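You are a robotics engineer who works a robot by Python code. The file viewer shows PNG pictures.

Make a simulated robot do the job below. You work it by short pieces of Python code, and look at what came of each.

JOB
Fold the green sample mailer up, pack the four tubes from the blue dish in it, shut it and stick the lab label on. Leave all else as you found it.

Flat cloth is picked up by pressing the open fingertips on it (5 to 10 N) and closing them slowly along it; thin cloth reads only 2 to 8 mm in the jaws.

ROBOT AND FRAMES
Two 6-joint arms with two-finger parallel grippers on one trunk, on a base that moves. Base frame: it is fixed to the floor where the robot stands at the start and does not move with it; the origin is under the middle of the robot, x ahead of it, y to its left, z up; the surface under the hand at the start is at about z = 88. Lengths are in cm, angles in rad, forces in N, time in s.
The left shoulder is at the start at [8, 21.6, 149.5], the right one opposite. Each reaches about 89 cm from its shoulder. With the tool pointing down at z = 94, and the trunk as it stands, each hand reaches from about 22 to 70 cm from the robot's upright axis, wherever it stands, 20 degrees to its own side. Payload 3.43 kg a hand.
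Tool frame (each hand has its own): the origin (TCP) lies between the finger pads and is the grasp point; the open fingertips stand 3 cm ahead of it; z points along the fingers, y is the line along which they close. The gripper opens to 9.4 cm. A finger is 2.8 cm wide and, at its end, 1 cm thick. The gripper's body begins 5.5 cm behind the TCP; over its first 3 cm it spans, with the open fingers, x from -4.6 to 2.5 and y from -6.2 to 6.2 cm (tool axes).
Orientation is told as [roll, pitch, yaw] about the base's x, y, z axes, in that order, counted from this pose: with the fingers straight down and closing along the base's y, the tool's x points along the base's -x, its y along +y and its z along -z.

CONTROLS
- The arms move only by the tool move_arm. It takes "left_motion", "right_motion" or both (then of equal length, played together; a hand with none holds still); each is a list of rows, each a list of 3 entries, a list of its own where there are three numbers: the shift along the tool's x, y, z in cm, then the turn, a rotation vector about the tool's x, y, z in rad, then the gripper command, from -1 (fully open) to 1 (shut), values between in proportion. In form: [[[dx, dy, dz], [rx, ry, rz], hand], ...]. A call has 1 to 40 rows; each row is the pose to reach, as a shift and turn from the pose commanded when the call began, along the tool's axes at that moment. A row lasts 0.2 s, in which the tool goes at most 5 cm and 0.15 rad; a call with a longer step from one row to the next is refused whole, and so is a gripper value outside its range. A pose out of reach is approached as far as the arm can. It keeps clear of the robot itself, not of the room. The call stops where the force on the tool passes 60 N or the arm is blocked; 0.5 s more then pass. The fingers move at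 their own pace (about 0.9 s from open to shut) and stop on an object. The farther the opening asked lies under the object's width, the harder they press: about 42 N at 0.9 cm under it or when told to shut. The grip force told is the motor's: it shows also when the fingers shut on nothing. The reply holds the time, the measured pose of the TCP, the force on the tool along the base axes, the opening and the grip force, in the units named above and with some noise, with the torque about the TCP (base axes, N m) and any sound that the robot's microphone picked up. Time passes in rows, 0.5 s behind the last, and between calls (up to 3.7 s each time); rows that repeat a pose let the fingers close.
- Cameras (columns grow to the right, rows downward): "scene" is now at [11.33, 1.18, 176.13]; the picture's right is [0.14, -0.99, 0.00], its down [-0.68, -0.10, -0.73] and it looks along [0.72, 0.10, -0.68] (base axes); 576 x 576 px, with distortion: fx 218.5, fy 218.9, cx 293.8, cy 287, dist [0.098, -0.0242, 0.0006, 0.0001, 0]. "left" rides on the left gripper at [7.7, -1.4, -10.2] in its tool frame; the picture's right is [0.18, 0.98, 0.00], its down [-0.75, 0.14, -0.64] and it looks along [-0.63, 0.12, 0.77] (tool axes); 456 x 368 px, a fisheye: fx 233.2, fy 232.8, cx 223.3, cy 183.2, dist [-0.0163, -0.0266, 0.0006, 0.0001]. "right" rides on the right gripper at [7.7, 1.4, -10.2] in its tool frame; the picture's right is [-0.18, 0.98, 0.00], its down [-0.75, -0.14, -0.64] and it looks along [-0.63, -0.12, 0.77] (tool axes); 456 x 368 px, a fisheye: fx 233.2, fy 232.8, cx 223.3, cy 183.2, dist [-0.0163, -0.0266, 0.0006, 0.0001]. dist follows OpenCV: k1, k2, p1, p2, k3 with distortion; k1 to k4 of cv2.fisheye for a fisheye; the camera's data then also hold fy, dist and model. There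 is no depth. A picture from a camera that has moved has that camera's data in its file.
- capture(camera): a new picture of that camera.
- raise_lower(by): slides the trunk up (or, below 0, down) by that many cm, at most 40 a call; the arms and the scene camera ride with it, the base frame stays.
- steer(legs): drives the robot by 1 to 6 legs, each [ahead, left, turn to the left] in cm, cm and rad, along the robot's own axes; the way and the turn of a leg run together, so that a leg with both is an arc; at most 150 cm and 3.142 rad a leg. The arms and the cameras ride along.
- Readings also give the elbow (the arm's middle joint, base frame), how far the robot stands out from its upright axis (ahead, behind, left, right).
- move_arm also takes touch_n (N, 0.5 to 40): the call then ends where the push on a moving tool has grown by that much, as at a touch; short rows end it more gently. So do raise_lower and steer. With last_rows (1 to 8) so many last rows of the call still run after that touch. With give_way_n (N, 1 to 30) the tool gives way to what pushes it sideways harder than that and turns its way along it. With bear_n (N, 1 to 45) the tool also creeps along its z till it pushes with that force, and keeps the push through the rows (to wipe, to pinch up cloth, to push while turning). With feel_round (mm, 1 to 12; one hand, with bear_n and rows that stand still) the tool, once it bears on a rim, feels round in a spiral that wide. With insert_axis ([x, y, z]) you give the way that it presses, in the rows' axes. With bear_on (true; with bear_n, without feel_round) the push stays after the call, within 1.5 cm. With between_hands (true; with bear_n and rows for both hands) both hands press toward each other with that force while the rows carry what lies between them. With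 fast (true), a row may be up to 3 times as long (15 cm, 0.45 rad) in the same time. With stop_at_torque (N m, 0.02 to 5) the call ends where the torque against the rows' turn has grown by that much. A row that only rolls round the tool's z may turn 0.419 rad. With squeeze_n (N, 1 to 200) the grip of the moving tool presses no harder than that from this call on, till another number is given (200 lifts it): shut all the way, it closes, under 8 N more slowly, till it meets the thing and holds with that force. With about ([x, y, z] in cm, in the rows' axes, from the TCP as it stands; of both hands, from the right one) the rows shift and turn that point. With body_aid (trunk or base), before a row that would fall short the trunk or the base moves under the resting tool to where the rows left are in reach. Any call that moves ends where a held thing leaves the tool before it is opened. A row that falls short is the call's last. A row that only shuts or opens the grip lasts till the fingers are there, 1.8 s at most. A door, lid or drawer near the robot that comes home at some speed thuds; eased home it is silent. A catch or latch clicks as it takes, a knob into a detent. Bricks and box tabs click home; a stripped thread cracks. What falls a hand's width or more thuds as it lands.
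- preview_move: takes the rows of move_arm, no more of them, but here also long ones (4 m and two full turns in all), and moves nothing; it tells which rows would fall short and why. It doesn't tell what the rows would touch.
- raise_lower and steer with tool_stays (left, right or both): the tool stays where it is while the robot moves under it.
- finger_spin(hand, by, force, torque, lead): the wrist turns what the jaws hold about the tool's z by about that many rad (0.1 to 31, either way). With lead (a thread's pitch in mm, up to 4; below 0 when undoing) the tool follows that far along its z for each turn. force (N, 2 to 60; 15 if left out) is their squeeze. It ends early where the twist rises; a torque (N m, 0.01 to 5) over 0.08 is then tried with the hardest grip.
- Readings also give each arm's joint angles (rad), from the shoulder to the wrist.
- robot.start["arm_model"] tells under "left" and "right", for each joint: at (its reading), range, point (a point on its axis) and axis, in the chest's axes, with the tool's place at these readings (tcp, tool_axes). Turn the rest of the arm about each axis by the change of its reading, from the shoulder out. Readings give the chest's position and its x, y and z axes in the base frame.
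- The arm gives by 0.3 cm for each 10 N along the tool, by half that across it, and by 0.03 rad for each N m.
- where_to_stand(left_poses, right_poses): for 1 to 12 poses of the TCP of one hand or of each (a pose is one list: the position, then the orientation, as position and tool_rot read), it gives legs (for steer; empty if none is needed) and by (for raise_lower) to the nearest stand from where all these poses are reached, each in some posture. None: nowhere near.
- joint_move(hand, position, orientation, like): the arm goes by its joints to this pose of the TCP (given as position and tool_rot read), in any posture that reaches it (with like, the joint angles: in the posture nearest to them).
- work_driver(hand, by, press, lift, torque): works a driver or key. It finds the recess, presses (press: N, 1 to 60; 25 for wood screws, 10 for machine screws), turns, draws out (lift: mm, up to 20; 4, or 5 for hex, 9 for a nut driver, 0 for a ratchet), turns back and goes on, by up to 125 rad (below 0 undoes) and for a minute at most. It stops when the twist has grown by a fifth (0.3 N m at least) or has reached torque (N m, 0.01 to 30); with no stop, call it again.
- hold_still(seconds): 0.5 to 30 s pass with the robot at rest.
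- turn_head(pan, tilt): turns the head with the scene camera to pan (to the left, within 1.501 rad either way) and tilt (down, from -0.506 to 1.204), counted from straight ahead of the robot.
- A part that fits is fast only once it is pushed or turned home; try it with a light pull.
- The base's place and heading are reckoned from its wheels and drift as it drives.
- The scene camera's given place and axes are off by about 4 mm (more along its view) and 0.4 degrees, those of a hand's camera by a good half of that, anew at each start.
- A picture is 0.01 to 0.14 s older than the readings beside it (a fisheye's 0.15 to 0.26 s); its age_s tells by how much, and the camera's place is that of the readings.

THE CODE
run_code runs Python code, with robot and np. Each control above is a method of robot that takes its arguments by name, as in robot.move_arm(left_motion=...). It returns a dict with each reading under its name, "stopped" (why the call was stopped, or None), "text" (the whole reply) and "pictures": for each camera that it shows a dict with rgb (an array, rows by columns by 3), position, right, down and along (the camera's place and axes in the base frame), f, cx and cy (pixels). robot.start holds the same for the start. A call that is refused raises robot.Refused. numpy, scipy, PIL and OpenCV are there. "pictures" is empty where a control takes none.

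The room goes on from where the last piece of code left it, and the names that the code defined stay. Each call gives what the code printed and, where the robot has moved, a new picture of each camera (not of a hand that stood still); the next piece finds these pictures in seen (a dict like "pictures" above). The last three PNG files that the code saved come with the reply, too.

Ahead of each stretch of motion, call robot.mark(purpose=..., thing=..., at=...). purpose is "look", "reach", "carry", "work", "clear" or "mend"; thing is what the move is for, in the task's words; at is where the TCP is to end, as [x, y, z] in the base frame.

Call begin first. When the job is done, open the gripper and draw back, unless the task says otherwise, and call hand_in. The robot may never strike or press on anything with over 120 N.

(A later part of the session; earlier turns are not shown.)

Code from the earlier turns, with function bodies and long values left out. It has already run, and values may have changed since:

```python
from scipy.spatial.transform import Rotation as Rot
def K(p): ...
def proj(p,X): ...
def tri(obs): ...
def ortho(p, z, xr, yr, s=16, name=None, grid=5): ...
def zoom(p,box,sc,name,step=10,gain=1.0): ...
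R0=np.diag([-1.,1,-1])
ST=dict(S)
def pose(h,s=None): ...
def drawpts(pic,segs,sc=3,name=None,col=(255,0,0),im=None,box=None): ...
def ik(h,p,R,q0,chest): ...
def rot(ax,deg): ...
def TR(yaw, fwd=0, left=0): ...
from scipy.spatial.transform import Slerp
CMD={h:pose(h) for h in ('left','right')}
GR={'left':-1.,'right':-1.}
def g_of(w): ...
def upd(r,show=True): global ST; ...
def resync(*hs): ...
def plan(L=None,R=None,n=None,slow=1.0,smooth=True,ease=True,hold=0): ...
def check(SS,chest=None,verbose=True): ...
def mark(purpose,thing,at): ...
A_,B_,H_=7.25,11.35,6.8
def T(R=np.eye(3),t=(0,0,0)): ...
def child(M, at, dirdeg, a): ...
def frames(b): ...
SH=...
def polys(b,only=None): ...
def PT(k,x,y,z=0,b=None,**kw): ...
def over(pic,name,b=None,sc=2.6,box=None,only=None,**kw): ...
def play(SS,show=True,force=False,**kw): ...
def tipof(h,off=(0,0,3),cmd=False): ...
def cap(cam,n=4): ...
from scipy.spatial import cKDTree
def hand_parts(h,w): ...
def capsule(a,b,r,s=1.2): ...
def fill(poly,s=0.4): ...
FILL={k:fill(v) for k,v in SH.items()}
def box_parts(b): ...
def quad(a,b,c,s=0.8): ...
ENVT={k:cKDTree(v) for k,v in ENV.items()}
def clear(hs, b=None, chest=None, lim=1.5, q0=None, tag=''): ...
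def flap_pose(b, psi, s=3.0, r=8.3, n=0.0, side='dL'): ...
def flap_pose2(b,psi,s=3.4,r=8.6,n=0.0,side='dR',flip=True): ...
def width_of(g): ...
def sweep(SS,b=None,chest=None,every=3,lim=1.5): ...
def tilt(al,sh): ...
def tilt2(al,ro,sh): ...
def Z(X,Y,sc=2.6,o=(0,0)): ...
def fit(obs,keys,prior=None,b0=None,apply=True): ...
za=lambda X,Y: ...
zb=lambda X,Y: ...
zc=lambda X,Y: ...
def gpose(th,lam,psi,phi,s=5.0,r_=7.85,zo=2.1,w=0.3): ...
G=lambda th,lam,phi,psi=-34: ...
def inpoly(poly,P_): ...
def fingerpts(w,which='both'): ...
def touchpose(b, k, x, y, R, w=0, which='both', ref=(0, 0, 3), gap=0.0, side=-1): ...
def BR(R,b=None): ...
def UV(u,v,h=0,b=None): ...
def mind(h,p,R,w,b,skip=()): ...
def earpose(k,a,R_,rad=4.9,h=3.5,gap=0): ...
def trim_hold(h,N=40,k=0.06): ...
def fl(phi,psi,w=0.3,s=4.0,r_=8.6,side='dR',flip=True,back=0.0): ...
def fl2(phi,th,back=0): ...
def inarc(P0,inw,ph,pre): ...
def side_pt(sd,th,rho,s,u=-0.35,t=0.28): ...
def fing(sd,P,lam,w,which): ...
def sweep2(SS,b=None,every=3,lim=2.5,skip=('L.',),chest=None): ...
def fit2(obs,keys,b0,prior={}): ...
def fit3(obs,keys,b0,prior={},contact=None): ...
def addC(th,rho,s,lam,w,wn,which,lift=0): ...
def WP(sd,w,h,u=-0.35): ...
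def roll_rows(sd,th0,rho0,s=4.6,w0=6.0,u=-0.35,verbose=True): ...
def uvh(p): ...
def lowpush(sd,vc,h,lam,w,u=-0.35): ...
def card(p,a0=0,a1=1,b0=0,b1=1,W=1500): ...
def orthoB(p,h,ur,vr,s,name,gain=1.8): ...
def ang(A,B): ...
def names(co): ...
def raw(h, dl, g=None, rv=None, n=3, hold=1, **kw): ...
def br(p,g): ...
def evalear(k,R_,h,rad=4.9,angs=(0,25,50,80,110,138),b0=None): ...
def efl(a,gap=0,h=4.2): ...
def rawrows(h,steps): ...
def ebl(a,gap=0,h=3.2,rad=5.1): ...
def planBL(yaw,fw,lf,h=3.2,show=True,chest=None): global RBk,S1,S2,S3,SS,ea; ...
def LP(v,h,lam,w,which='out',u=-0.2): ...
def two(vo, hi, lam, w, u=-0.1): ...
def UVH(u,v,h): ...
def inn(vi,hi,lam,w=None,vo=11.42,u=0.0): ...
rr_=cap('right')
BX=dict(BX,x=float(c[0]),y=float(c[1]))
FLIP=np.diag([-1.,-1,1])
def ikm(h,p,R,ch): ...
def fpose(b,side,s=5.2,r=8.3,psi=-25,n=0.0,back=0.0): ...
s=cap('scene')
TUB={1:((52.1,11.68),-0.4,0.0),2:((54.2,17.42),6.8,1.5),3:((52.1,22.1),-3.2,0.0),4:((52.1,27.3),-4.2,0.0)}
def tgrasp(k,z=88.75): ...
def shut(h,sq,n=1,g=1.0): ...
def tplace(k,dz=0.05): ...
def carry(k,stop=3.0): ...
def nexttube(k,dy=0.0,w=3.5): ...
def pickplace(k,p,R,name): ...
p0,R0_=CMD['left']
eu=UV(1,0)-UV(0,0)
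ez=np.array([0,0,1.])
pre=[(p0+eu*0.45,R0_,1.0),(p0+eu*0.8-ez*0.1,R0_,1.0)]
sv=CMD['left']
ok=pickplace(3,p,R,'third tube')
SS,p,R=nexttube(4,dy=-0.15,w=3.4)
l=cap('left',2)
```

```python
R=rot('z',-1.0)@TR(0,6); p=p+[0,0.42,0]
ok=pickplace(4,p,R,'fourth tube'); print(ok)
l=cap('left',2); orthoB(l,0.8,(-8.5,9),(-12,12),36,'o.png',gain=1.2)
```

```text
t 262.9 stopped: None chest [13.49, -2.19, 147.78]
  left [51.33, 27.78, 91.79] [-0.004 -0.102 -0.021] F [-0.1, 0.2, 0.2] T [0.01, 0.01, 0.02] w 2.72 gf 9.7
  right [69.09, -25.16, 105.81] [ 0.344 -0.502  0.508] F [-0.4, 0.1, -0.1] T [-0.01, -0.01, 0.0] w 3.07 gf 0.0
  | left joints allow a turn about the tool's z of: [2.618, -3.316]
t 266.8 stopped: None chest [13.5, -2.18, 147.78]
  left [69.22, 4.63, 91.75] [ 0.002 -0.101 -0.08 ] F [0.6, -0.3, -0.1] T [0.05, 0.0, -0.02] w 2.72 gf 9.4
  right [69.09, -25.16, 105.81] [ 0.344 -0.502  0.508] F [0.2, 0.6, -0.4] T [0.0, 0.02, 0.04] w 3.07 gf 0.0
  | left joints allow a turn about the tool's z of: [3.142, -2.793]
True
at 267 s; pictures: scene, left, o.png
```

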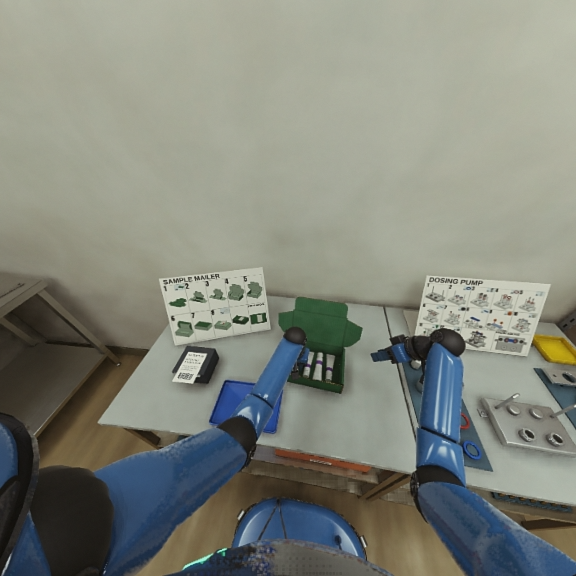

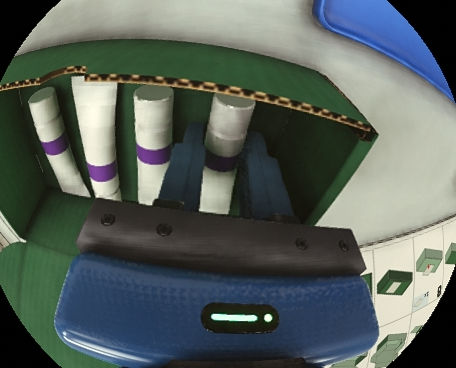

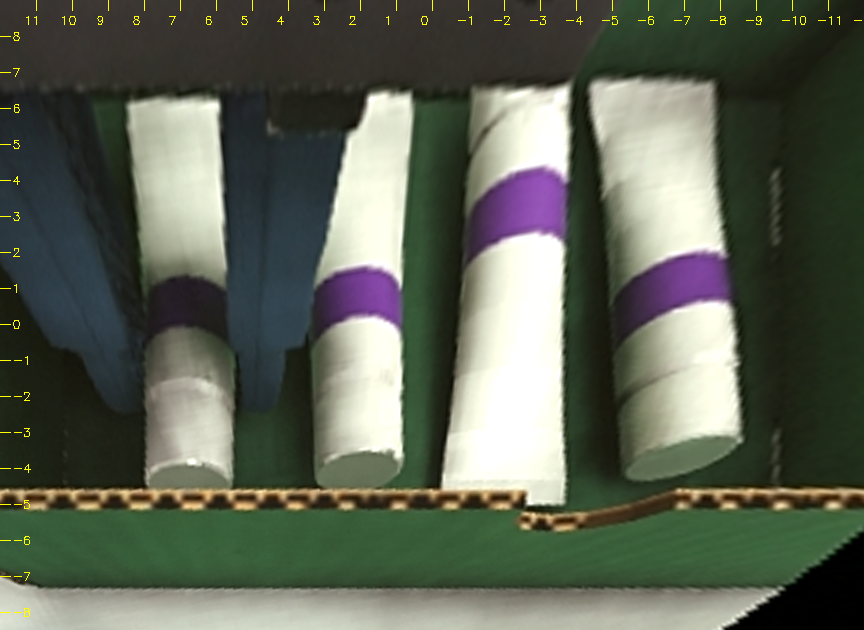

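```python
print([l_ for l_ in ST['text'].split('\n') if 'stands' in l_ or 'trunk' in l_])
def partd(h,p,R,w,b,skip=()):
    o={k:v@R.T+p for k,v in hand_parts(h,w).items()}; o['wrist']=capsule(p-R[:,2]*17,p-R[:,2]*20.5,4.7)
    bp={k:cKDTree(v) for k,v in box_parts(b).items() if k not in skip}; out={}
    for k,v in o.items():
        kk='f' if k[0]=='f' else k
        d,n=min((t.query(v)[0].min(),n) for n,t in bp.items())
        z=v[:,2].min()-88
        if z<d: d,n=z,'table'
        if kk not in out or d<out[kk][0]: out[kk]=(d,n)
    return ' '.join('%s/%s %.1f'%(k,n,d) for k,(d,n) in out.items() if d<2.5)
for psi,s_,r_ in ((-25,5.2,8.3),(-35,5.2,8.5),(-35,5.6,9.0),(-45,5.2,9.3)):
    print('psi',psi,s_,r_)
    for a,lid in ((90,-13),(125,-13),(135,-13),(140,-13),(88,20),(88,30)):
        b=dict(BX,dL=a,lid=lid,dR=80); p,R=fpose(b,'dL',s_,r_,psi)
        print('   ',a,lid,partd('left',p,R,0.3,b,skip=('dL',)),'| ik',[('%.1f/%.2f'%ikm('left',p,R,[13.5,-2.19,zz])[1:]) for zz in (133,138)])
```

```text
['trunk travel left (down, up): [-81.1, 2.9]', 'stands out: [59.7, 40.6, 36.6, 38.9]']
psi -25 5.2 8.3
    90 -13 f/lid 2.0 | ik ['0.0/0.52', '0.0/0.60']
    125 -13 f/lid 1.1 | ik ['0.0/0.38', '0.0/0.47']
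    135 -13 f/lid 0.8 body/tuck 2.4 | ik ['0.0/0.30', '0.0/0.38']
    140 -13 f/lid 0.6 body/tuck 1.6 | ik ['0.0/0.26', '0.0/0.33']
    88 20 f/lid 2.0 cam/front 2.2 | ik ['0.0/0.53', '0.0/0.67']
    88 30 f/lid 2.0 body/front 1.7 cam/table -0.2 | ik ['0.0/0.64', '0.0/0.80']
psi -35 5.2 8.5
    90 -13 f/lid 2.1 | ik ['0.0/0.37', '0.0/0.51']
    125 -13 f/lid 1.2 | ik ['0.0/0.23', '0.0/0.33']
    135 -13 f/lid 0.8 body/tuck 1.6 | ik ['0.0/0.18', '0.0/0.27']
    140 -13 f/lid 0.6 body/tuck 0.8 | ik ['0.0/0.15', '0.0/0.23']
    88 20 f/lid 2.1 | ik ['0.0/0.45', '0.0/0.58']
    88 30 f/lid 2.1 cam/table 1.9 | ik ['0.0/0.54', '0.0/0.68']
psi -35 5.6 9.0
    90 -13 f/lid 2.5 | ik ['0.0/0.35', '0.0/0.49']
    125 -13 f/lid 1.5 | ik ['0.0/0.22', '0.0/0.32']
    135 -13 f/lid 1.1 body/tuck 1.8 | ik ['0.0/0.16', '0.0/0.25']
    140 -13 f/lid 0.9 body/tuck 1.1 | ik ['0.0/0.13', '0.0/0.22']
    88 20 f/lid 2.5 | ik ['0.0/0.43', '0.0/0.56']
    88 30 f/lid 2.5 cam/table 2.1 | ik ['0.0/0.51', '0.0/0.66']
psi -45 5.2 9.3
    90 -13 f/lid 2.2 | ik ['0.0/0.16', '0.0/0.30']
    125 -13 f/lid 1.3 body/tuck 2.0 | ik ['0.0/0.09', '0.0/0.19']
    135 -13 f/lid 0.9 body/tuck 0.7 | ik ['0.0/0.05', '0.0/0.15']
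    140 -13 f/lid 0.7 body/tuck 0.2 | ik ['0.0/0.03', '0.0/0.13']
    88 20 f/lid 2.2 | ik ['0.0/0.39', '0.0/0.50']
    88 30 f/lid 2.2 | ik ['0.0/0.43', '0.0/0.57']
at 267 s; pictures: none, as the robot has not moved
```

```python
def tuck_pose(b,v0,t,chi,flip=0,back=0.0,n=0.0):
    F=frames(b)['tuck']; td=F[:3,0]; vd=F[:3,1]; m=F[:3,2]; a=np.radians(chi)
    z=-td*np.cos(a)+vd*np.sin(a); x=-vd*np.cos(a)-td*np.sin(a)   # camera on the right/lower side
    R=np.stack([x,np.cross(z,x),z],1)
    if flip: R=R@FLIP
    return F[:3,3]+td*t+vd*v0+m*(n-0.14)-z*back,R
print(frames(BX)['tuck'][:3,:3].round(2))
for zz in (133,138):
 for chi in (30,45,60):
  for flip in (0,1):
    out=[];q=None
    for th,lid in ((0,-13),(35,-13),(70,-13),(104,-13),(60,22)):
        b=dict(BX,dL=88,dR=88,tuck=th,lid=lid); p,R=tuck_pose(b,-3.0,5.0,chi,flip)
        q,e,m=ikm('right',p,R,[13.5,-2.19,zz]) if q is None else ik('right',p,R,q,np.array([13.5,-2.19,zz]))
        out.append('%d: e%.1f m%.2f %s'%(th,e,m,partd('right',p,R,0.3,b,skip=('tuck',)) if zz==133 else ''))
    print(zz,'chi',chi,'flip',flip,' | '.join(out))
```

```text
[[ 0.24  0.08 -0.97]
 [-0.02  1.    0.08]
 [ 0.97  0.    0.24]]
133 chi 30 flip 0 0: e1.4 m0.00 f/lid 1.7 | 35: e0.0 m0.10 f/lid 1.8 | 70: e0.0 m0.52 f/lid 1.8 | 104: e0.0 m0.59 f/lid 1.6 | 60: e0.0 m0.30 f/lid 1.8
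133 chi 30 flip 1 0: e1.4 m0.00 f/lid 1.7 | 35: e0.0 m0.10 f/lid 1.8 | 70: e0.0 m0.52 f/lid 1.8 | 104: e0.0 m0.59 f/lid 1.6 body/dR 0.9 | 60: e0.0 m0.30 f/lid 1.8
133 chi 45 flip 0 0: e0.0 m0.05 f/lid 1.9 | 35: e0.0 m0.23 f/lid 2.0 | 70: e0.0 m0.60 f/lid 2.0 | 104: e0.0 m0.61 f/lid 1.7 body/dR 1.3 | 60: e0.0 m0.36 f/lid 2.0
133 chi 45 flip 1 0: e0.0 m0.05 f/lid 1.9 | 35: e0.0 m0.23 f/lid 2.0 | 70: e0.0 m0.60 f/lid 2.0 body/dR 1.3 | 104: e0.0 m0.66 f/lid 1.7 body/dR 0.1 | 60: e0.0 m0.36 f/lid 2.0 body/dR 2.2
133 chi 60 flip 0 0: e0.0 m0.18 f/lid 2.3 | 35: e0.0 m0.35 f/lid 2.4 | 70: e0.0 m0.67 f/lid 2.4 body/dR 1.8 | 104: e0.0 m0.39 f/lid 2.1 body/dR 0.1 | 60: e0.0 m0.47 f/lid 2.4
133 chi 60 flip 1 0: e0.0 m0.18 f/lid 2.3 | 35: e0.0 m0.35 f/lid 2.4 | 70: e0.0 m0.67 f/lid 2.4 body/dR 0.1 | 104: e0.0 m0.78 f/lid 2.1 body/dR 0.1 | 60: e0.0 m0.47 f/lid 2.4 body/dR 0.7
138 chi 30 flip 0 0: e0.0 m0.02  | 35: e0.0 m0.20  | 70: e0.0 m0.58  | 104: e0.0 m0.71  | 60: e0.0 m0.41 
138 chi 30 flip 1 0: e0.0 m0.02  | 35: e0.0 m0.20  | 70: e0.0 m0.58  | 104: e0.0 m0.71  | 60: e0.0 m0.41 
138 chi 45 flip 0 0: e0.0 m0.11  | 35: e0.0 m0.31  | 70: e0.0 m0.66  | 104: e0.0 m0.41  | 60: e0.0 m0.47 
138 chi 45 flip 1 0: e0.0 m0.11  | 35: e0.0 m0.31  | 70: e0.0 m0.66  | 104: e0.0 m0.77  | 60: e0.0 m0.47 
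138 chi 60 flip 0 0: e0.0 m0.23  | 35: e0.0 m0.41  | 70: e0.0 m0.74  | 104: e0.0 m0.22  | 60: e0.0 m0.53 
138 chi 60 flip 1 0: e0.0 m0.23  | 35: e0.0 m0.41  | 70: e0.0 m0.74  | 104: e0.0 m0.90  | 60: e0.0 m0.58
at 267 s; pictures: none, as the robot has not moved
```

```python
def corner(b,v0,t,tau,w,side=0.0,gap=0.0):
    # right hand, jaws along u; inner tip edge of the front finger on the tuck's outer face
    R=BR(rot('y',-tau)@rot('x',side)@rot('z',90)@R0,b)
    F=frames(b)['tuck']; c=F[:3,3]+F[:3,0]*t+F[:3,1]*v0-F[:3,2]*(0.28+gap)
    yf=R[:,1]*np.sign(-R[0,1])   # toward the front finger
    return c-yf*w/2-R[:,2]*3,R
def rear_gap(b,p,R,w):
    yf=R[:,1]*np.sign(-R[0,1]); c=p-yf*w/2+R[:,2]*3; o=np.linalg.inv(frames(b)['lid'])@np.r_[c,1]; return round(o[0],1),round(-o[2]-0.28,2)
def brace(v0,h0,left=-45,w=9.0,gap=0.0,fwd=0):
    R=BR(rot('y',-fwd)@rot('x',left)@rot('z',-90)@R0); yf=R[:,1]*np.sign(-R[0,1])
    return UV(7.55+gap,v0,h0)-yf*(w/2+1.0)-R[:,2]*3,R
CH=[13.5,-2.19,138]
for lid,th,w in ((22,60,9.0),(22,80,9.0),(40,75,9.0),(55,70,9.0),(58,90,8),(62,105,6.5),(70,103,5.5),(80,98,5)):
    b=dict(BX,dL=88,dR=88,tuck=th,lid=lid)
    for tau in (20,):
        p,R=corner(b,-3,4.0,tau,w); q,e,m=ikm('right',p,R,CH)
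        print(lid,th,tau,uvh(p),'e%.1f m%.2f'%(e,m),q.round(2),'rear',rear_gap(b,p,R,w),partd('right',p,R,w,b,skip=('tuck',)))
b=dict(BX,dL=88,dR=88,tuck=105,lid=62); pc,Rc=corner(b,-3,4,25,6)
for v0,left,w,fwd in ((0,-45,9,0),(2,-30,9,0),(0,-30,5,0),(0,-30,9,15),(2,-45,3,0)):
    p,R=brace(v0,4,left,w,fwd=fwd); print(v0,left,w,fwd,p.round(1),[('%.1f/%.2f'%ikm('left',p,R,[13.5,-2.19,zz])[1:]) for zz in (128,133,138)],partd('left',p,R,w,b))
    clear({'left':(p,R,w),'right':(pc,Rc,6)},None,CH,2.5)
```

```text
22 60 20 [ 1.61 -3.   25.17] e2.6 m0.00 [-0.42  0.55  0.    1.88 -0.2  -2.01 -1.2 ] rear (np.float64(16.2), np.float64(5.39)) 
22 80 20 [ 1.54 -3.   23.78] e2.0 m0.00 [-0.42  0.54  0.    1.87 -0.2  -2.01 -1.19] rear (np.float64(14.9), np.float64(4.83)) 
40 75 20 [-2.07 -3.   20.69] e1.6 m0.00 [-0.46  0.42  0.    1.96 -0.21 -2.01 -1.16] rear (np.float64(12.5), np.float64(4.44)) 
55 70 20 [-4.31 -3.   17.39] e0.5 m0.00 [-0.49  0.35  0.    1.99 -0.21 -2.01 -1.12] rear (np.float64(10.7), np.float64(3.52)) 
58 90 20 [-4.14 -3.   15.41] e0.0 m0.03 [-0.48  0.33  0.    1.95 -0.2  -1.98 -1.11] rear (np.float64(9.6), np.float64(2.11)) f/lid 2.3
62 105 20 [-4.18 -3.   13.7 ] e0.0 m0.08 [-0.48  0.31  0.    1.93 -0.2  -1.93 -1.1 ] rear (np.float64(9.1), np.float64(0.69)) f/lid 0.8
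70 103 20 [-5.07 -3.   11.64] e0.0 m0.12 [-0.5   0.26  0.    1.92 -0.2  -1.88 -1.08] rear (np.float64(9.3), np.float64(-0.63)) f/lid 0.1
80 98 20 [-5.64 -3.    9.13] e0.0 m0.19 [-0.5   0.22  0.    1.9  -0.2  -1.82 -1.06] rear (np.float64(9.5), np.float64(-1.7)) f/front 0.1
0 -45 9 0 [82.9 -1.2 94.1] ['0.0/0.37', '0.0/0.50', '0.8/0.18'] f/back 0.1 body/lid 0.8
 L e0.8 m0.18; R e0.0 m0.15
2 -30 9 0 [83.1  0.2 94.6] ['0.0/0.28', '0.0/0.41', '0.0/0.38'] f/back 0.1 body/lid 2.4
 L e0.0 m0.38; R e0.0 m0.15; L.body/R.f- 7.9
0 -30 5 0 [80.9 -1.6 94.6] ['0.0/0.24', '0.0/0.36', '0.0/0.50'] f/back 0.1 body/lid 1.8
 L e0.0 m0.50; R e0.0 m0.15; L.body/R.f- 6.0
0 -30 9 15 [82.  -1.7 95.9] ['0.0/0.35', '0.0/0.47', '0.0/0.59'] f/back 0.0 body/lid 1.3
 L e0.0 m0.59; R e0.0 m0.15; L.body/R.f- 4.8
2 -45 3 0 [80.1  1.1 94.1] ['0.0/0.26', '0.0/0.37', '0.0/0.50'] f/back 0.1 body/lid 0.2
 L e0.0 m0.50; R e0.0 m0.15; L.body/R.f- 7.9
at 267 s; pictures: none, as the robot has not moved
```

```python
FP=dict(s=5.0,r=8.5,psi=-30)
for zz in (134,136,138):
    print(zz,[(h,bk,'%.1f/%.2f'%ikm(h,*fpose(BX,sd,back=bk,**FP),[13.5,-2.19,zz])[1:]) for sd,h in (('dL','left'),('dR','right')) for bk in (6,0)])
DZ=12.0
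pl,Rl=fpose(BX,'dL',back=6,**FP); pr,Rr=fpose(BX,'dR',back=6,**FP); print(pl,pr)
def sl(R1,R2,t): return Slerp([0,1],Rot.from_matrix(np.array([R1,R2])))(t).as_matrix()
p0,R0_=CMD['left']; g=g_of(3.5); old=GR['left']; GR['left']=g
WL=[(p0+[0,0,5],R0_),(p0+[0,1,10],sl(R0_,Rl,0.08)),((71,14,110),sl(R0_,Rl,0.45)),(pl+[0,0,DZ],Rl,g_of(3.5))]
WR=[(pr+[0,0,DZ],Rr,g_of(3.5))]
SS=plan(L=WL,R=WR,slow=1.15); GR['left']=old
check(SS); sweep2(SS,BX,2,2.5,skip=())
for h,(p_,R_) in (('left',(pl,Rl)),('right',(pr,Rr))):
    clear({h:(p_,R_,3.5)},BX,[13.5,-2.19,147.78-DZ],4)
```

```text
134 [('left', 6, '0.0/0.10'), ('left', 0, '0.0/0.10'), ('right', 6, '0.0/0.03'), ('right', 0, '0.0/0.12')]
136 [('left', 6, '0.3/0.15'), ('left', 0, '0.0/0.15'), ('right', 6, '0.0/0.05'), ('right', 0, '0.0/0.15')]
138 [('left', 6, '0.8/0.18'), ('left', 0, '0.0/0.18'), ('right', 6, '0.0/0.08'), ('right', 0, '0.0/0.18')]
[ 81.6625429   17.37855238 106.15350373] [ 77.68798544 -23.41131494 106.32565261]
left rows 16 err 0.30 margin 0.03 jump 0.37 elbow 114.6 q [ 0.24  1.18  0.    0.22  0.96 -1.86 -1.68]
right rows 16 err 0.00 margin 0.05 jump 0.06 elbow 114.1 q [ 0.3   0.74  0.    1.11  1.11 -1.96 -1.18]
0 L e0.0 m0.48; R e0.0 m0.19; L.f+/table 1.8; L.f+/base 1.7; L.f+/eFL 1.3; L.f+/eBL 1.3; L.f+/sL 1.6; L.f+/iL 0.6; L.f-/table 1.8; L.f-/base 1.7
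2 L e0.0 m0.27; R e0.0 m0.17
4 L e0.0 m0.19; R e0.0 m0.15
6 L e0.0 m0.14; R e0.0 m0.13
8 L e0.0 m0.09; R e0.0 m0.11
10 L e0.0 m0.05; R e0.0 m0.09
12 L e0.0 m0.03; R e0.0 m0.07
14 L e0.0 m0.09; R e0.0 m0.05
15 L e0.3 m0.15; R e0.0 m0.05
 L e0.3 m0.15; L.f+/dL 2.0; L.f-/dL 2.0
 R e0.0 m0.05; R.f+/dR 2.0; R.f-/dR 2.0; R.cam/piston 2.3
at 267 s; pictures: none, as the robot has not moved
```

```python
FP=dict(s=5.0,r=8.5,psi=-33)
def fpre(b,side,back,off=10):
    p,R=fpose(b,side,**FP); F=frames(b)[side]; c=F[:3,3]+F[:3,0]*4.0+(-1 if side=='dL' else 1)*F[:3,1]*8.0
    p2,R2=fpose(dict(b,**{side:b[side]+off}),side,**FP); Q=R2@R.T
    p=c+Q@(p-c); return p-R2[:,2]*back,R2
DZ=11.0
pl,Rl=fpre(BX,'dL',5.5); pr,Rr=fpre(BX,'dR',5.5); print(pl,pr, ENVT['piston'].data.max(0),ENVT['piston'].data.min(0))
p0,R0_=CMD['left']; g=g_of(3.5); old=GR['left']; GR['left']=g
WL=[(p0+[0,0,5],R0_),(p0+[0,1,10],sl(R0_,Rl,0.08)),((71,14,110),sl(R0_,Rl,0.45)),(pl+[0,0,DZ],Rl,g_of(3.5))]
WR=[(pr+[0,0,DZ],Rr,g_of(3.5))]
SS=plan(L=WL,R=WR,slow=1.15); GR['left']=old
check(SS); sweep2(SS,BX,3,2.5,skip=())
for h,(p_,R_) in (('left',(pl,Rl)),('right',(pr,Rr))):
    clear({h:(p_,R_,3.5)},BX,[13.5,-2.19,147.78-DZ],5)
```

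```text
[ 80.66508605  16.81230048 106.38545128] [ 76.84500923 -22.63020466 106.54614951] [ 78.452228   -40.347772   101.89599198] [ 75.347772   -52.552228    86.40400802]
left rows 15 err 0.00 margin 0.07 jump 0.19 elbow 114.5 q [ 0.23  0.87  0.    0.87  0.99 -1.91 -1.31]
right rows 15 err 0.00 margin 0.11 jump 0.04 elbow 114.1 q [ 0.28  0.62  0.    1.34  1.02 -1.89 -1.01]
0 L e0.0 m0.48; R e0.0 m0.19; L.f+/table 1.8; L.f+/base 1.7; L.f+/eFL 1.3; L.f+/eBL 1.3; L.f+/sL 1.6; L.f+/iL 0.6; L.f-/table 1.8; L.f-/base 1.7
3 L e0.0 m0.22; R e0.0 m0.17
6 L e0.0 m0.14; R e0.0 m0.15
9 L e0.0 m0.09; R e0.0 m0.13
12 L e0.0 m0.08; R e0.0 m0.12
14 L e0.0 m0.09; R e0.0 m0.11
 L e0.0 m0.09; L.f+/dL 1.5; L.f-/dL 2.1
 R e0.0 m0.11; R.f+/dR 2.1; R.f-/dR 1.5
at 267 s; pictures: none, as the robot has not moved
```

```python
mark('clear','fourth tube',p0+[0,0,10])
play({'left':[(p0,R0_,g)]*3},show=False)
mark('reach','dust flaps of the mailer lid',pl)
play(SS,show=False)
r=robot.raise_lower(by=-DZ); upd(r); resync()
l=cap('left'); rr_=cap('right'); s=cap('scene')
over(l,'l.png',sc=2.2); over(rr_,'r.png',sc=2.2); over(s,'s.png',sc=5,box=(210,230,430,410))
```

```text
t 273.3 stopped: None chest [13.48, -2.16, 137.05]
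  left [80.73, 16.76, 106.4] [-0.409 -0.913 -1.137] F [0.7, -0.1, 0.0] T [0.01, -0.05, -0.01] w 3.48 gf 0.0
  right [76.97, -22.86, 106.5] [ 0.395 -0.894  0.923] F [-0.3, 0.4, -0.4] T [0.0, 0.0, 0.01] w 3.47 gf 0.0
Traceback (most recent call last):
  File "code182", line 6, in <module>
    l=cap('left'); rr_=cap('right'); s=cap('scene')
                                       ~~~^^^^^^^^^
  File "code26", line 12, in cap
    p=avg(cam,n); return adj(p,SCX) if cam=='scene' else p
                         ~~~^^^^^^^
  File "code26", line 4, in adj
    q=dict(p); M=Rc(p); q['position']=p['position']+np.array(x[:3])@M
                 ~~^^^
TypeError: 'numpy.ndarray' object is not callable
at 273 s; pictures: scene, right, left
```

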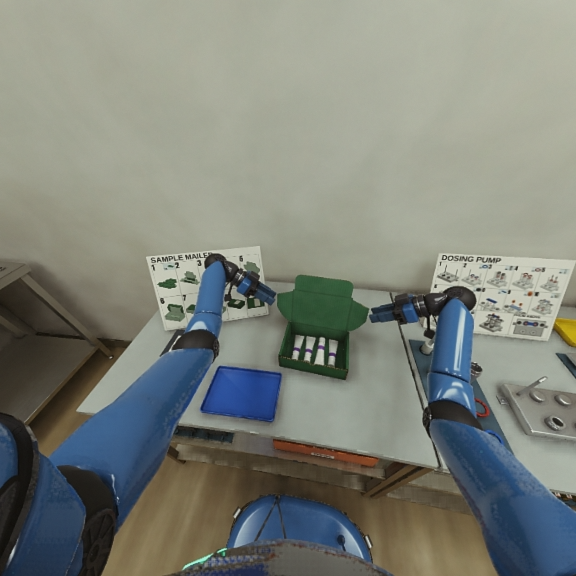

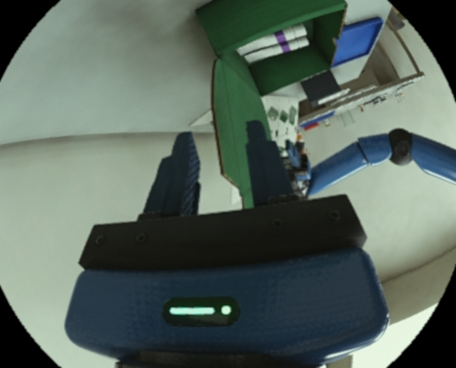

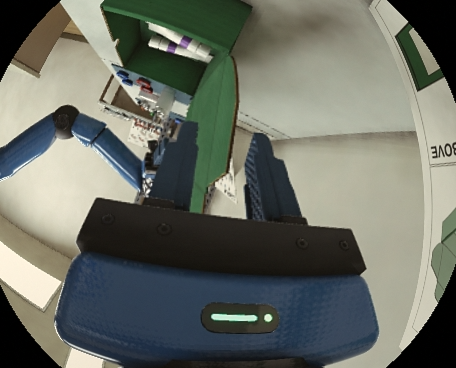

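```python
def Rc(p): return np.array([p['right'],p['down'],p['along']],float)
l=cap('left'); rr_=cap('right'); s=cap('scene')
over(l,'l.png',sc=4,box=(90,0,330,230)); over(rr_,'r.png',sc=4,box=(140,0,380,230)); over(s,'s.png',sc=7,box=(255,260,395,395))
```

```text
at 273 s; pictures: l.png, r.png, s.png
```

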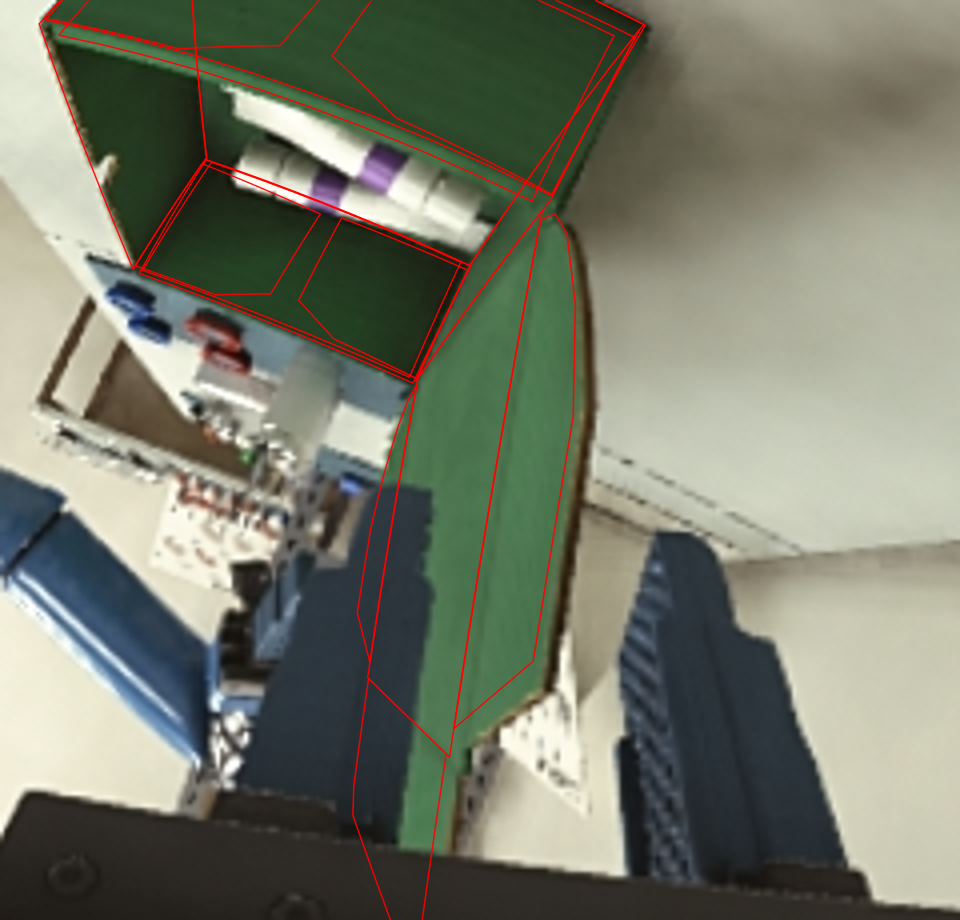

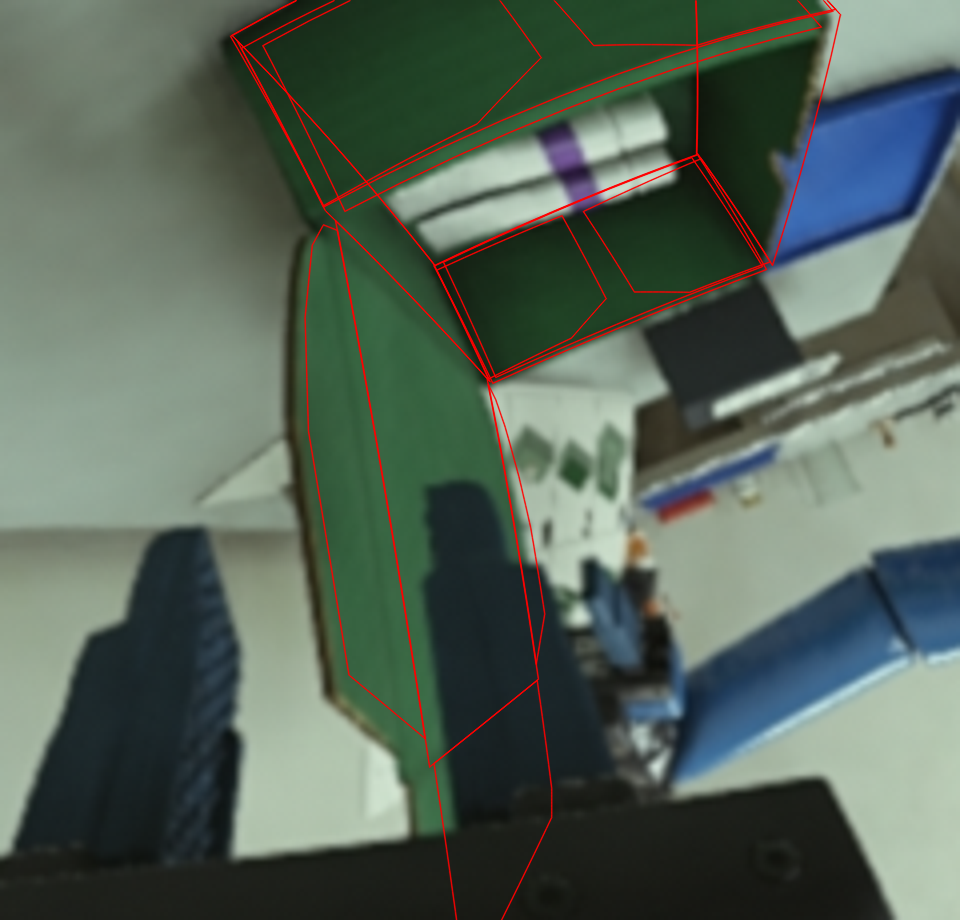

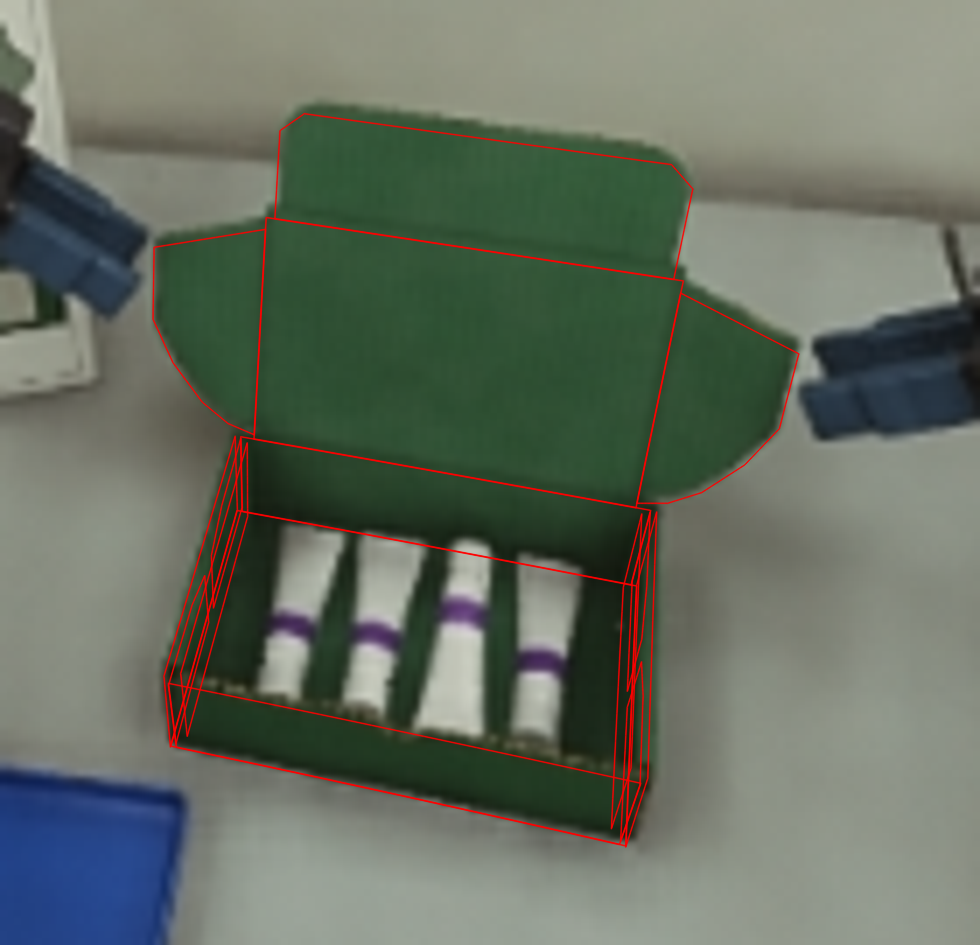

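```python
l6,r6,s6=l,rr_,s
zoom(l6,(190,30,260,215),6,'l.png',10,1.5); zoom(r6,(195,30,265,215),6,'r.png',10,1.8); zoom(s6,(268,268,378,342),9,'s.png',10,2.0)
```

```text
at 273 s; pictures: l.png, r.png, s.png
```

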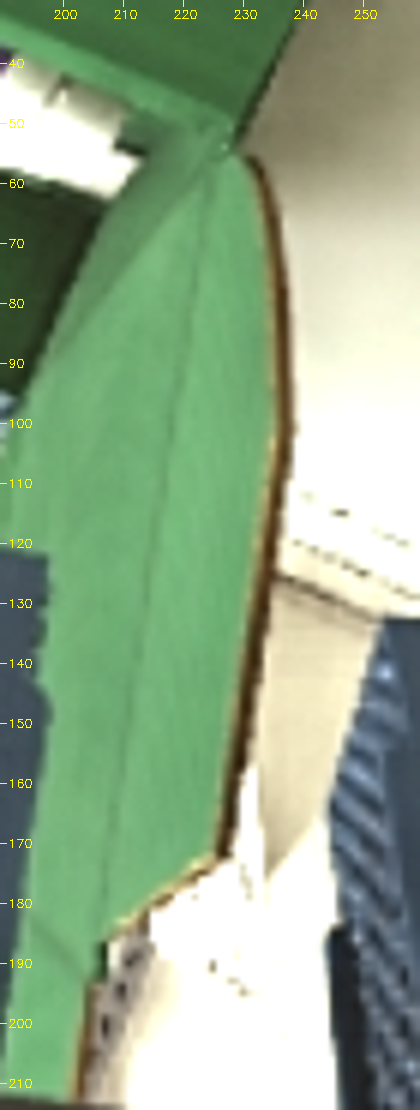

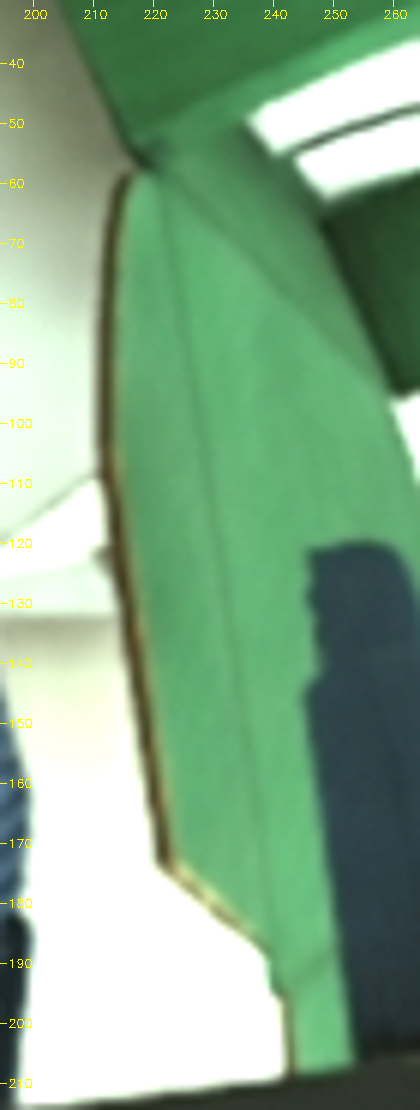

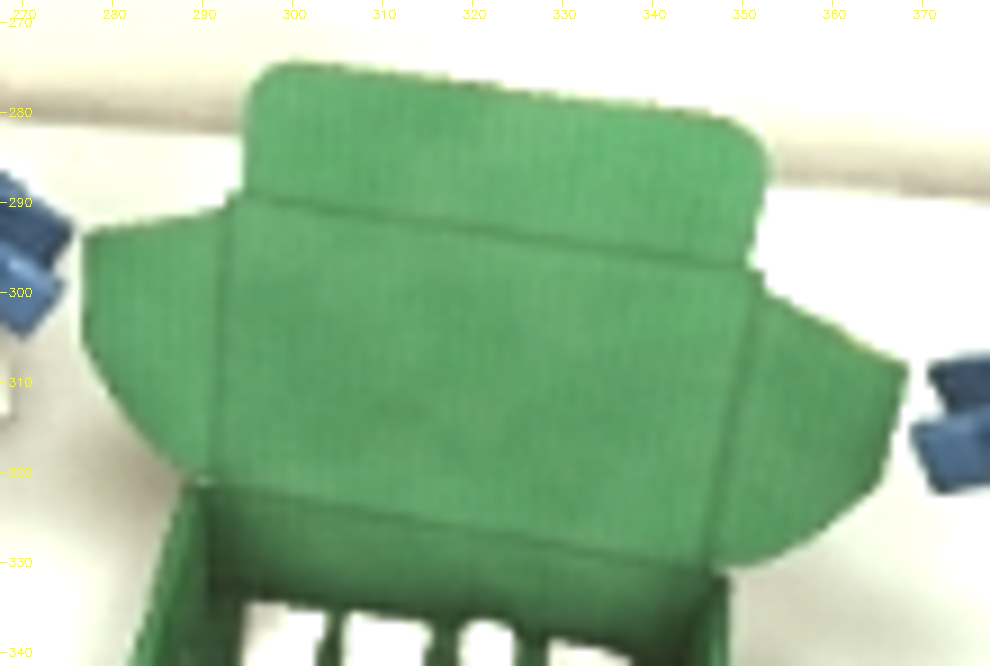

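```python
pts={'L outer':(l6,(225,171),(276.5,293.3)),'L creasetop':(l6,(207,185.5),(293.2,290.7)),'L lidtop':(l6,(204.5,193),(293.4,288.8)),'L hinge':(l6,(224.5,57),(291,321.7)),
'R outer':(r6,(223.5,173),(368.5,308)),'R creasetop':(r6,(240.5,188),(351.6,299.5)),'R lidtop':(r6,(241.5,195),(351.8,297.5)),'R hinge':(r6,(220.7,58.5),(345.8,330.7))}
Fi=np.linalg.inv(frames(BX)['lid'])
for k,(pc_,a,b_) in pts.items():
    X,e=tri([(pc_,a),(s6,b_)]); print(k,uvh(X),'lid',(Fi@np.r_[X,1])[:3].round(2),e)
```

```text
L outer [10.44 16.23 18.09] lid [11.75 16.23 -0.24] [array([0.2, 0.6]), array([0. , 0.1])]
L creasetop [11.18 10.15 19.98] lid [13.76 10.15 -0.5 ] [array([0.1, 0.2]), array([0. , 0.1])]
L lidtop [11.28 10.09 20.79] lid [14.57 10.09 -0.4 ] [array([0.2, 0.6]), array([0. , 0.2])]
L hinge [ 7.46 10.19  7.18] lid [4.400e-01 1.019e+01 1.000e-02] [array([-0.5, -1. ]), array([ 0.1, -0.3])]
R outer [ 10.21 -16.01  18.11] lid [ 1.171e+01 -1.601e+01 -1.000e-02] [array([-0.6,  1.4]), array([-0.1,  0.3])]
R creasetop [ 11.3  -10.2   19.93] lid [ 13.74 -10.2   -0.63] [array([-0. ,  0.1]), array([-0.,  0.])]
R lidtop [ 11.52 -10.12  20.63] lid [ 14.48 -10.12  -0.67] [array([-0.1,  0.3]), array([-0. ,  0.1])]
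R hinge [  7.78 -10.39   7.05] lid [  0.39 -10.39  -0.32] [array([ 0. , -0.1]), array([-0., -0.])]
at 273 s; pictures: none, as the robot has not moved
```

```python
LLID,HBK,VDF=14.4,6.6,10.2
def frames(b):
    F={}; F['base']=T(rot('z',b['yaw']),(b['x'],b['y'],b['z']))
    F['front']=child(F['base'],(-A_,0),180,b['front']); F['back']=child(F['base'],(A_,0),0,b['back'])
    F['eFL']=child(F['front'],(0,-11.05),-90,b['eFL']);F['eFR']=child(F['front'],(0,11.05),90,b['eFR'])
    F['eBL']=child(F['back'],(0,11.05),90,b['eBL']);F['eBR']=child(F['back'],(0,-11.05),-90,b['eBR'])
    for s,d in (('L',1),('R',-1)):
        F['s'+s]=child(F['base'],(0,d*B_),90*d,b['s'+s]); F['m'+s]=child(F['s'+s],(H_,0),0,b['i'+s]/2); F['i'+s]=child(F['m'+s],(0.75,0),0,b['i'+s]/2)
    F['lid']=child(F['back'],(HBK,0),0,b['lid']); F['tuck']=child(F['lid'],(LLID,0),0,b['tuck'])
    F['dL']=child(F['lid'],(0,VDF),90,b['dL']);F['dR']=child(F['lid'],(0,-VDF),-90,b['dR'])
    return F
HBK=6.85   # uvh heights count from the base top
SH['lid']=[(0,-10.2),(14.4,-10.2),(14.4,10.2),(0,10.2)]
for k,sg in (('dL',-1),('dR',1)):
    a=np.array(SH[k]); a[5,1]=sg*11.73; a[6,1]=sg*13.75; SH[k]=a; FILL[k]=FILL[k]*[1,13.75/13.4]
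FILL['lid']=FILL['lid']*[14.4/14.1,1]
BX=dict(BX,back=88,front=89.5,lid=-13.7,dL=2,dR=5.5)
print([uvh(PT(k,*x)) for k,x in (('lid',(14.4,10.2)),('dL',(5.85,-11.73)),('dR',(5.85,11.73)),('lid',(0.3,0)))])
FP=dict(s=5.0,r=8.8,psi=-33)
pl,Rl=fpre(BX,'dL',0,off=8); pr,Rr=fpre(BX,'dR',0,off=8)
SS=plan(L=[(pl,Rl,g_of(3.0))],R=[(pr,Rr,g_of(3.0))],slow=3.0); check(SS); sweep2(SS,BX,2,1.2,skip=())
mark('reach','dust flaps of the mailer lid',pl); play(SS)
l=cap('left',2); rr_=cap('right',2)
over(l,'l.png',sc=4,box=(110,0,330,230),only=('lid','dL','tuck','back')); over(rr_,'r.png',sc=4,box=(130,0,350,230),only=('lid','dR','tuck','back'))
```

```text
[array([11.39, 10.2 , 20.71]), array([10.47, 16.05, 18.19]), array([ 10.12, -16.02,  18.29]), array([7.57, 0.  , 7.13])]
left rows 4 err 0.00 margin 0.12 jump 0.03 elbow 115.7 q [ 0.16  0.84  0.    0.83  0.98 -1.83 -1.3 ]
right rows 4 err 0.00 margin 0.14 jump 0.02 elbow 109.6 q [ 0.2   0.62  0.    1.26  0.99 -1.8  -1.03]
0 L e0.0 m0.12; R e0.0 m0.14
2 L e0.0 m0.16; R e0.0 m0.18
3 L e0.0 m0.18; R e0.0 m0.21; L.f-/dL 1.2; R.f+/dR 1.2
t 275.3 stopped: None chest [13.52, -2.15, 137.05]
  left [80.6, 12.31, 103.68] [-0.43  -0.897 -1.128] F [0.1, 0.2, -0.3] T [0.0, -0.02, -0.04] w 3.4 gf 0.1
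  right [77.89, -17.92, 103.54] [ 0.419 -0.881  0.917] F [-0.4, 0.0, -1.0] T [0.03, -0.02, 0.0] w 3.08 gf 0.0
  | left joints allow a turn about the tool's z of: [1.571, -4.189] | right joints allow a turn about the tool's z of: [4.014, -1.92]
at 275 s; pictures: scene, right, left, l.png, r.png
```

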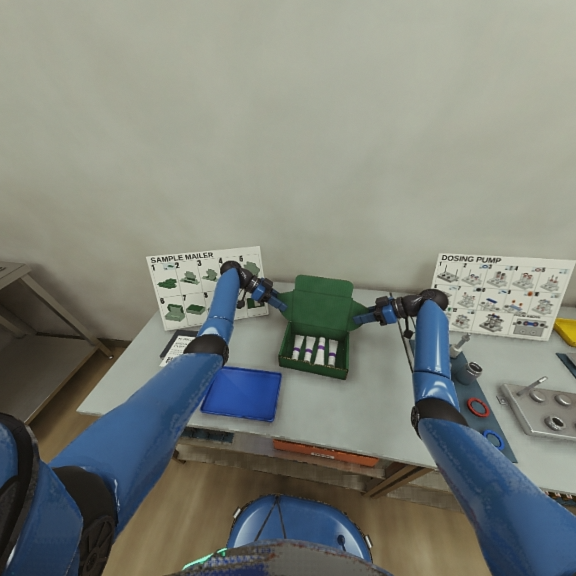

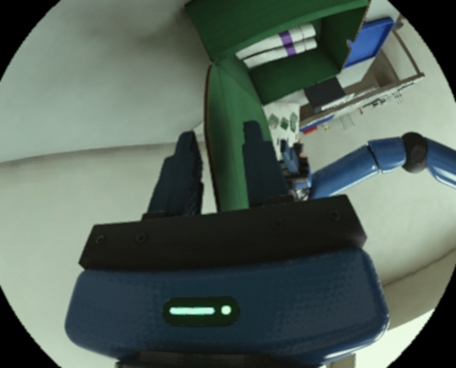

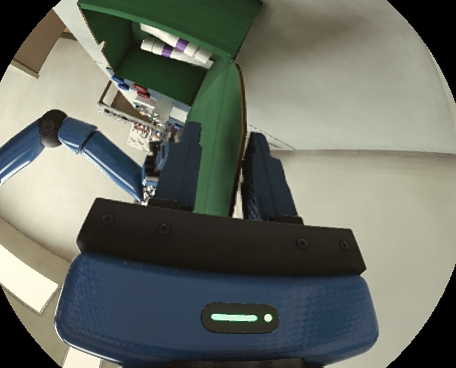

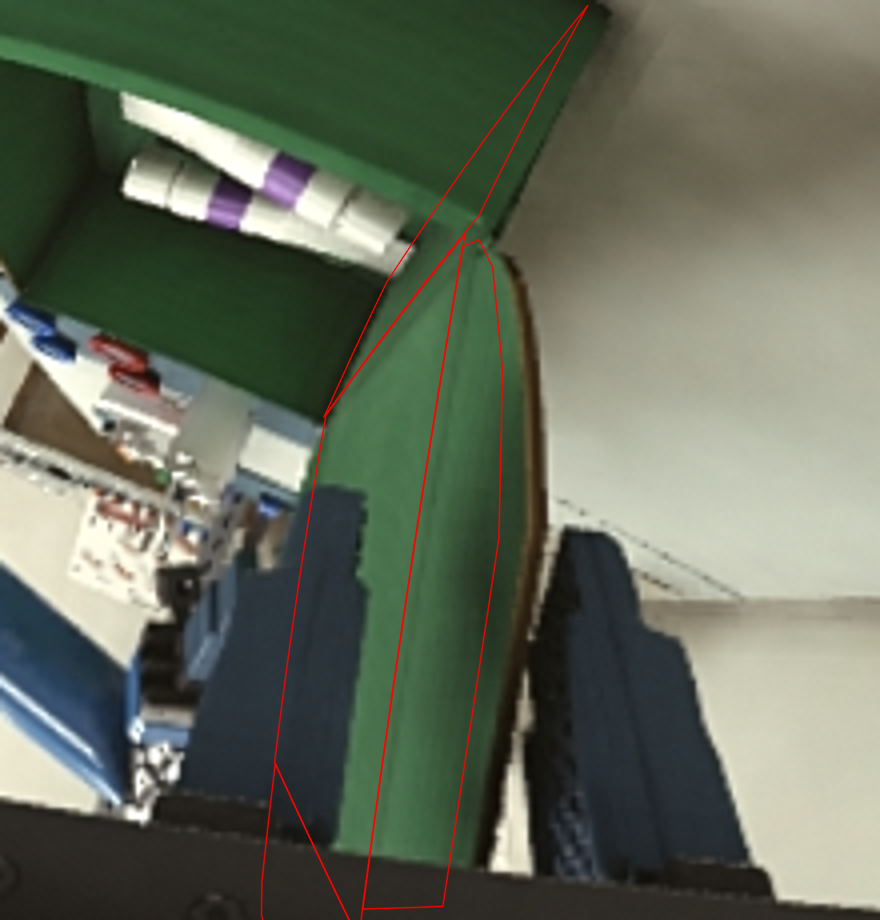

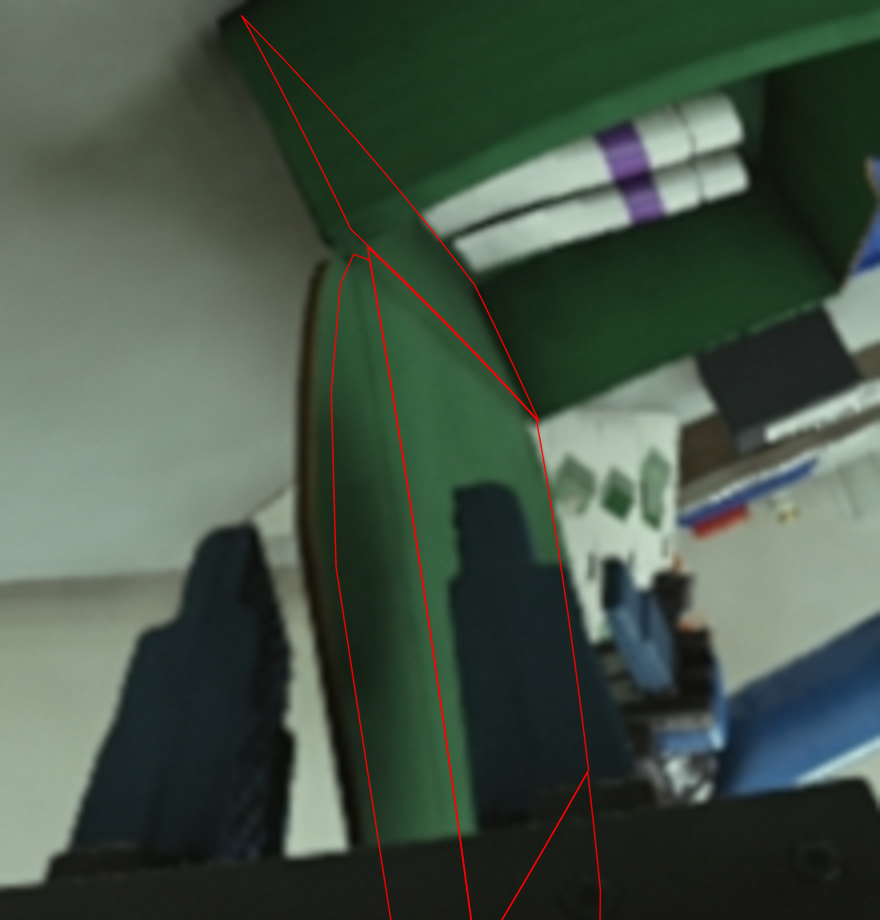

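```python
l7,r7=l,rr_
def fingl(h):
    p,R=pose(h); w=ST[h+'_width']; o=[]
    for sg in (1,-1):
        o.append(np.array([[1.4,sg*w/2,-3],[1.4,sg*w/2,3],[-1.4,sg*w/2,3],[-1.4,sg*w/2,-3]])@R.T+p)
    return o
drawpts(l7,fingl('left')+list(polys(BX,('dL',)).values()),7,'l.png',box=(180,100,290,220))
drawpts(r7,fingl('right')+list(polys(BX,('dR',)).values()),7,'r.png',box=(165,100,275,220))
print(proj(l6,PT('dL',5.85,-11.73)),proj(l7,PT('dL',5.85,-6.8)),proj(l6,PT('dL',5.85,-6.8)))
```

```text
[224.32669962 172.76088121] [234.23710556 134.01862053] [233.28288896 105.77000289]
at 275 s; pictures: l.png, r.png
```

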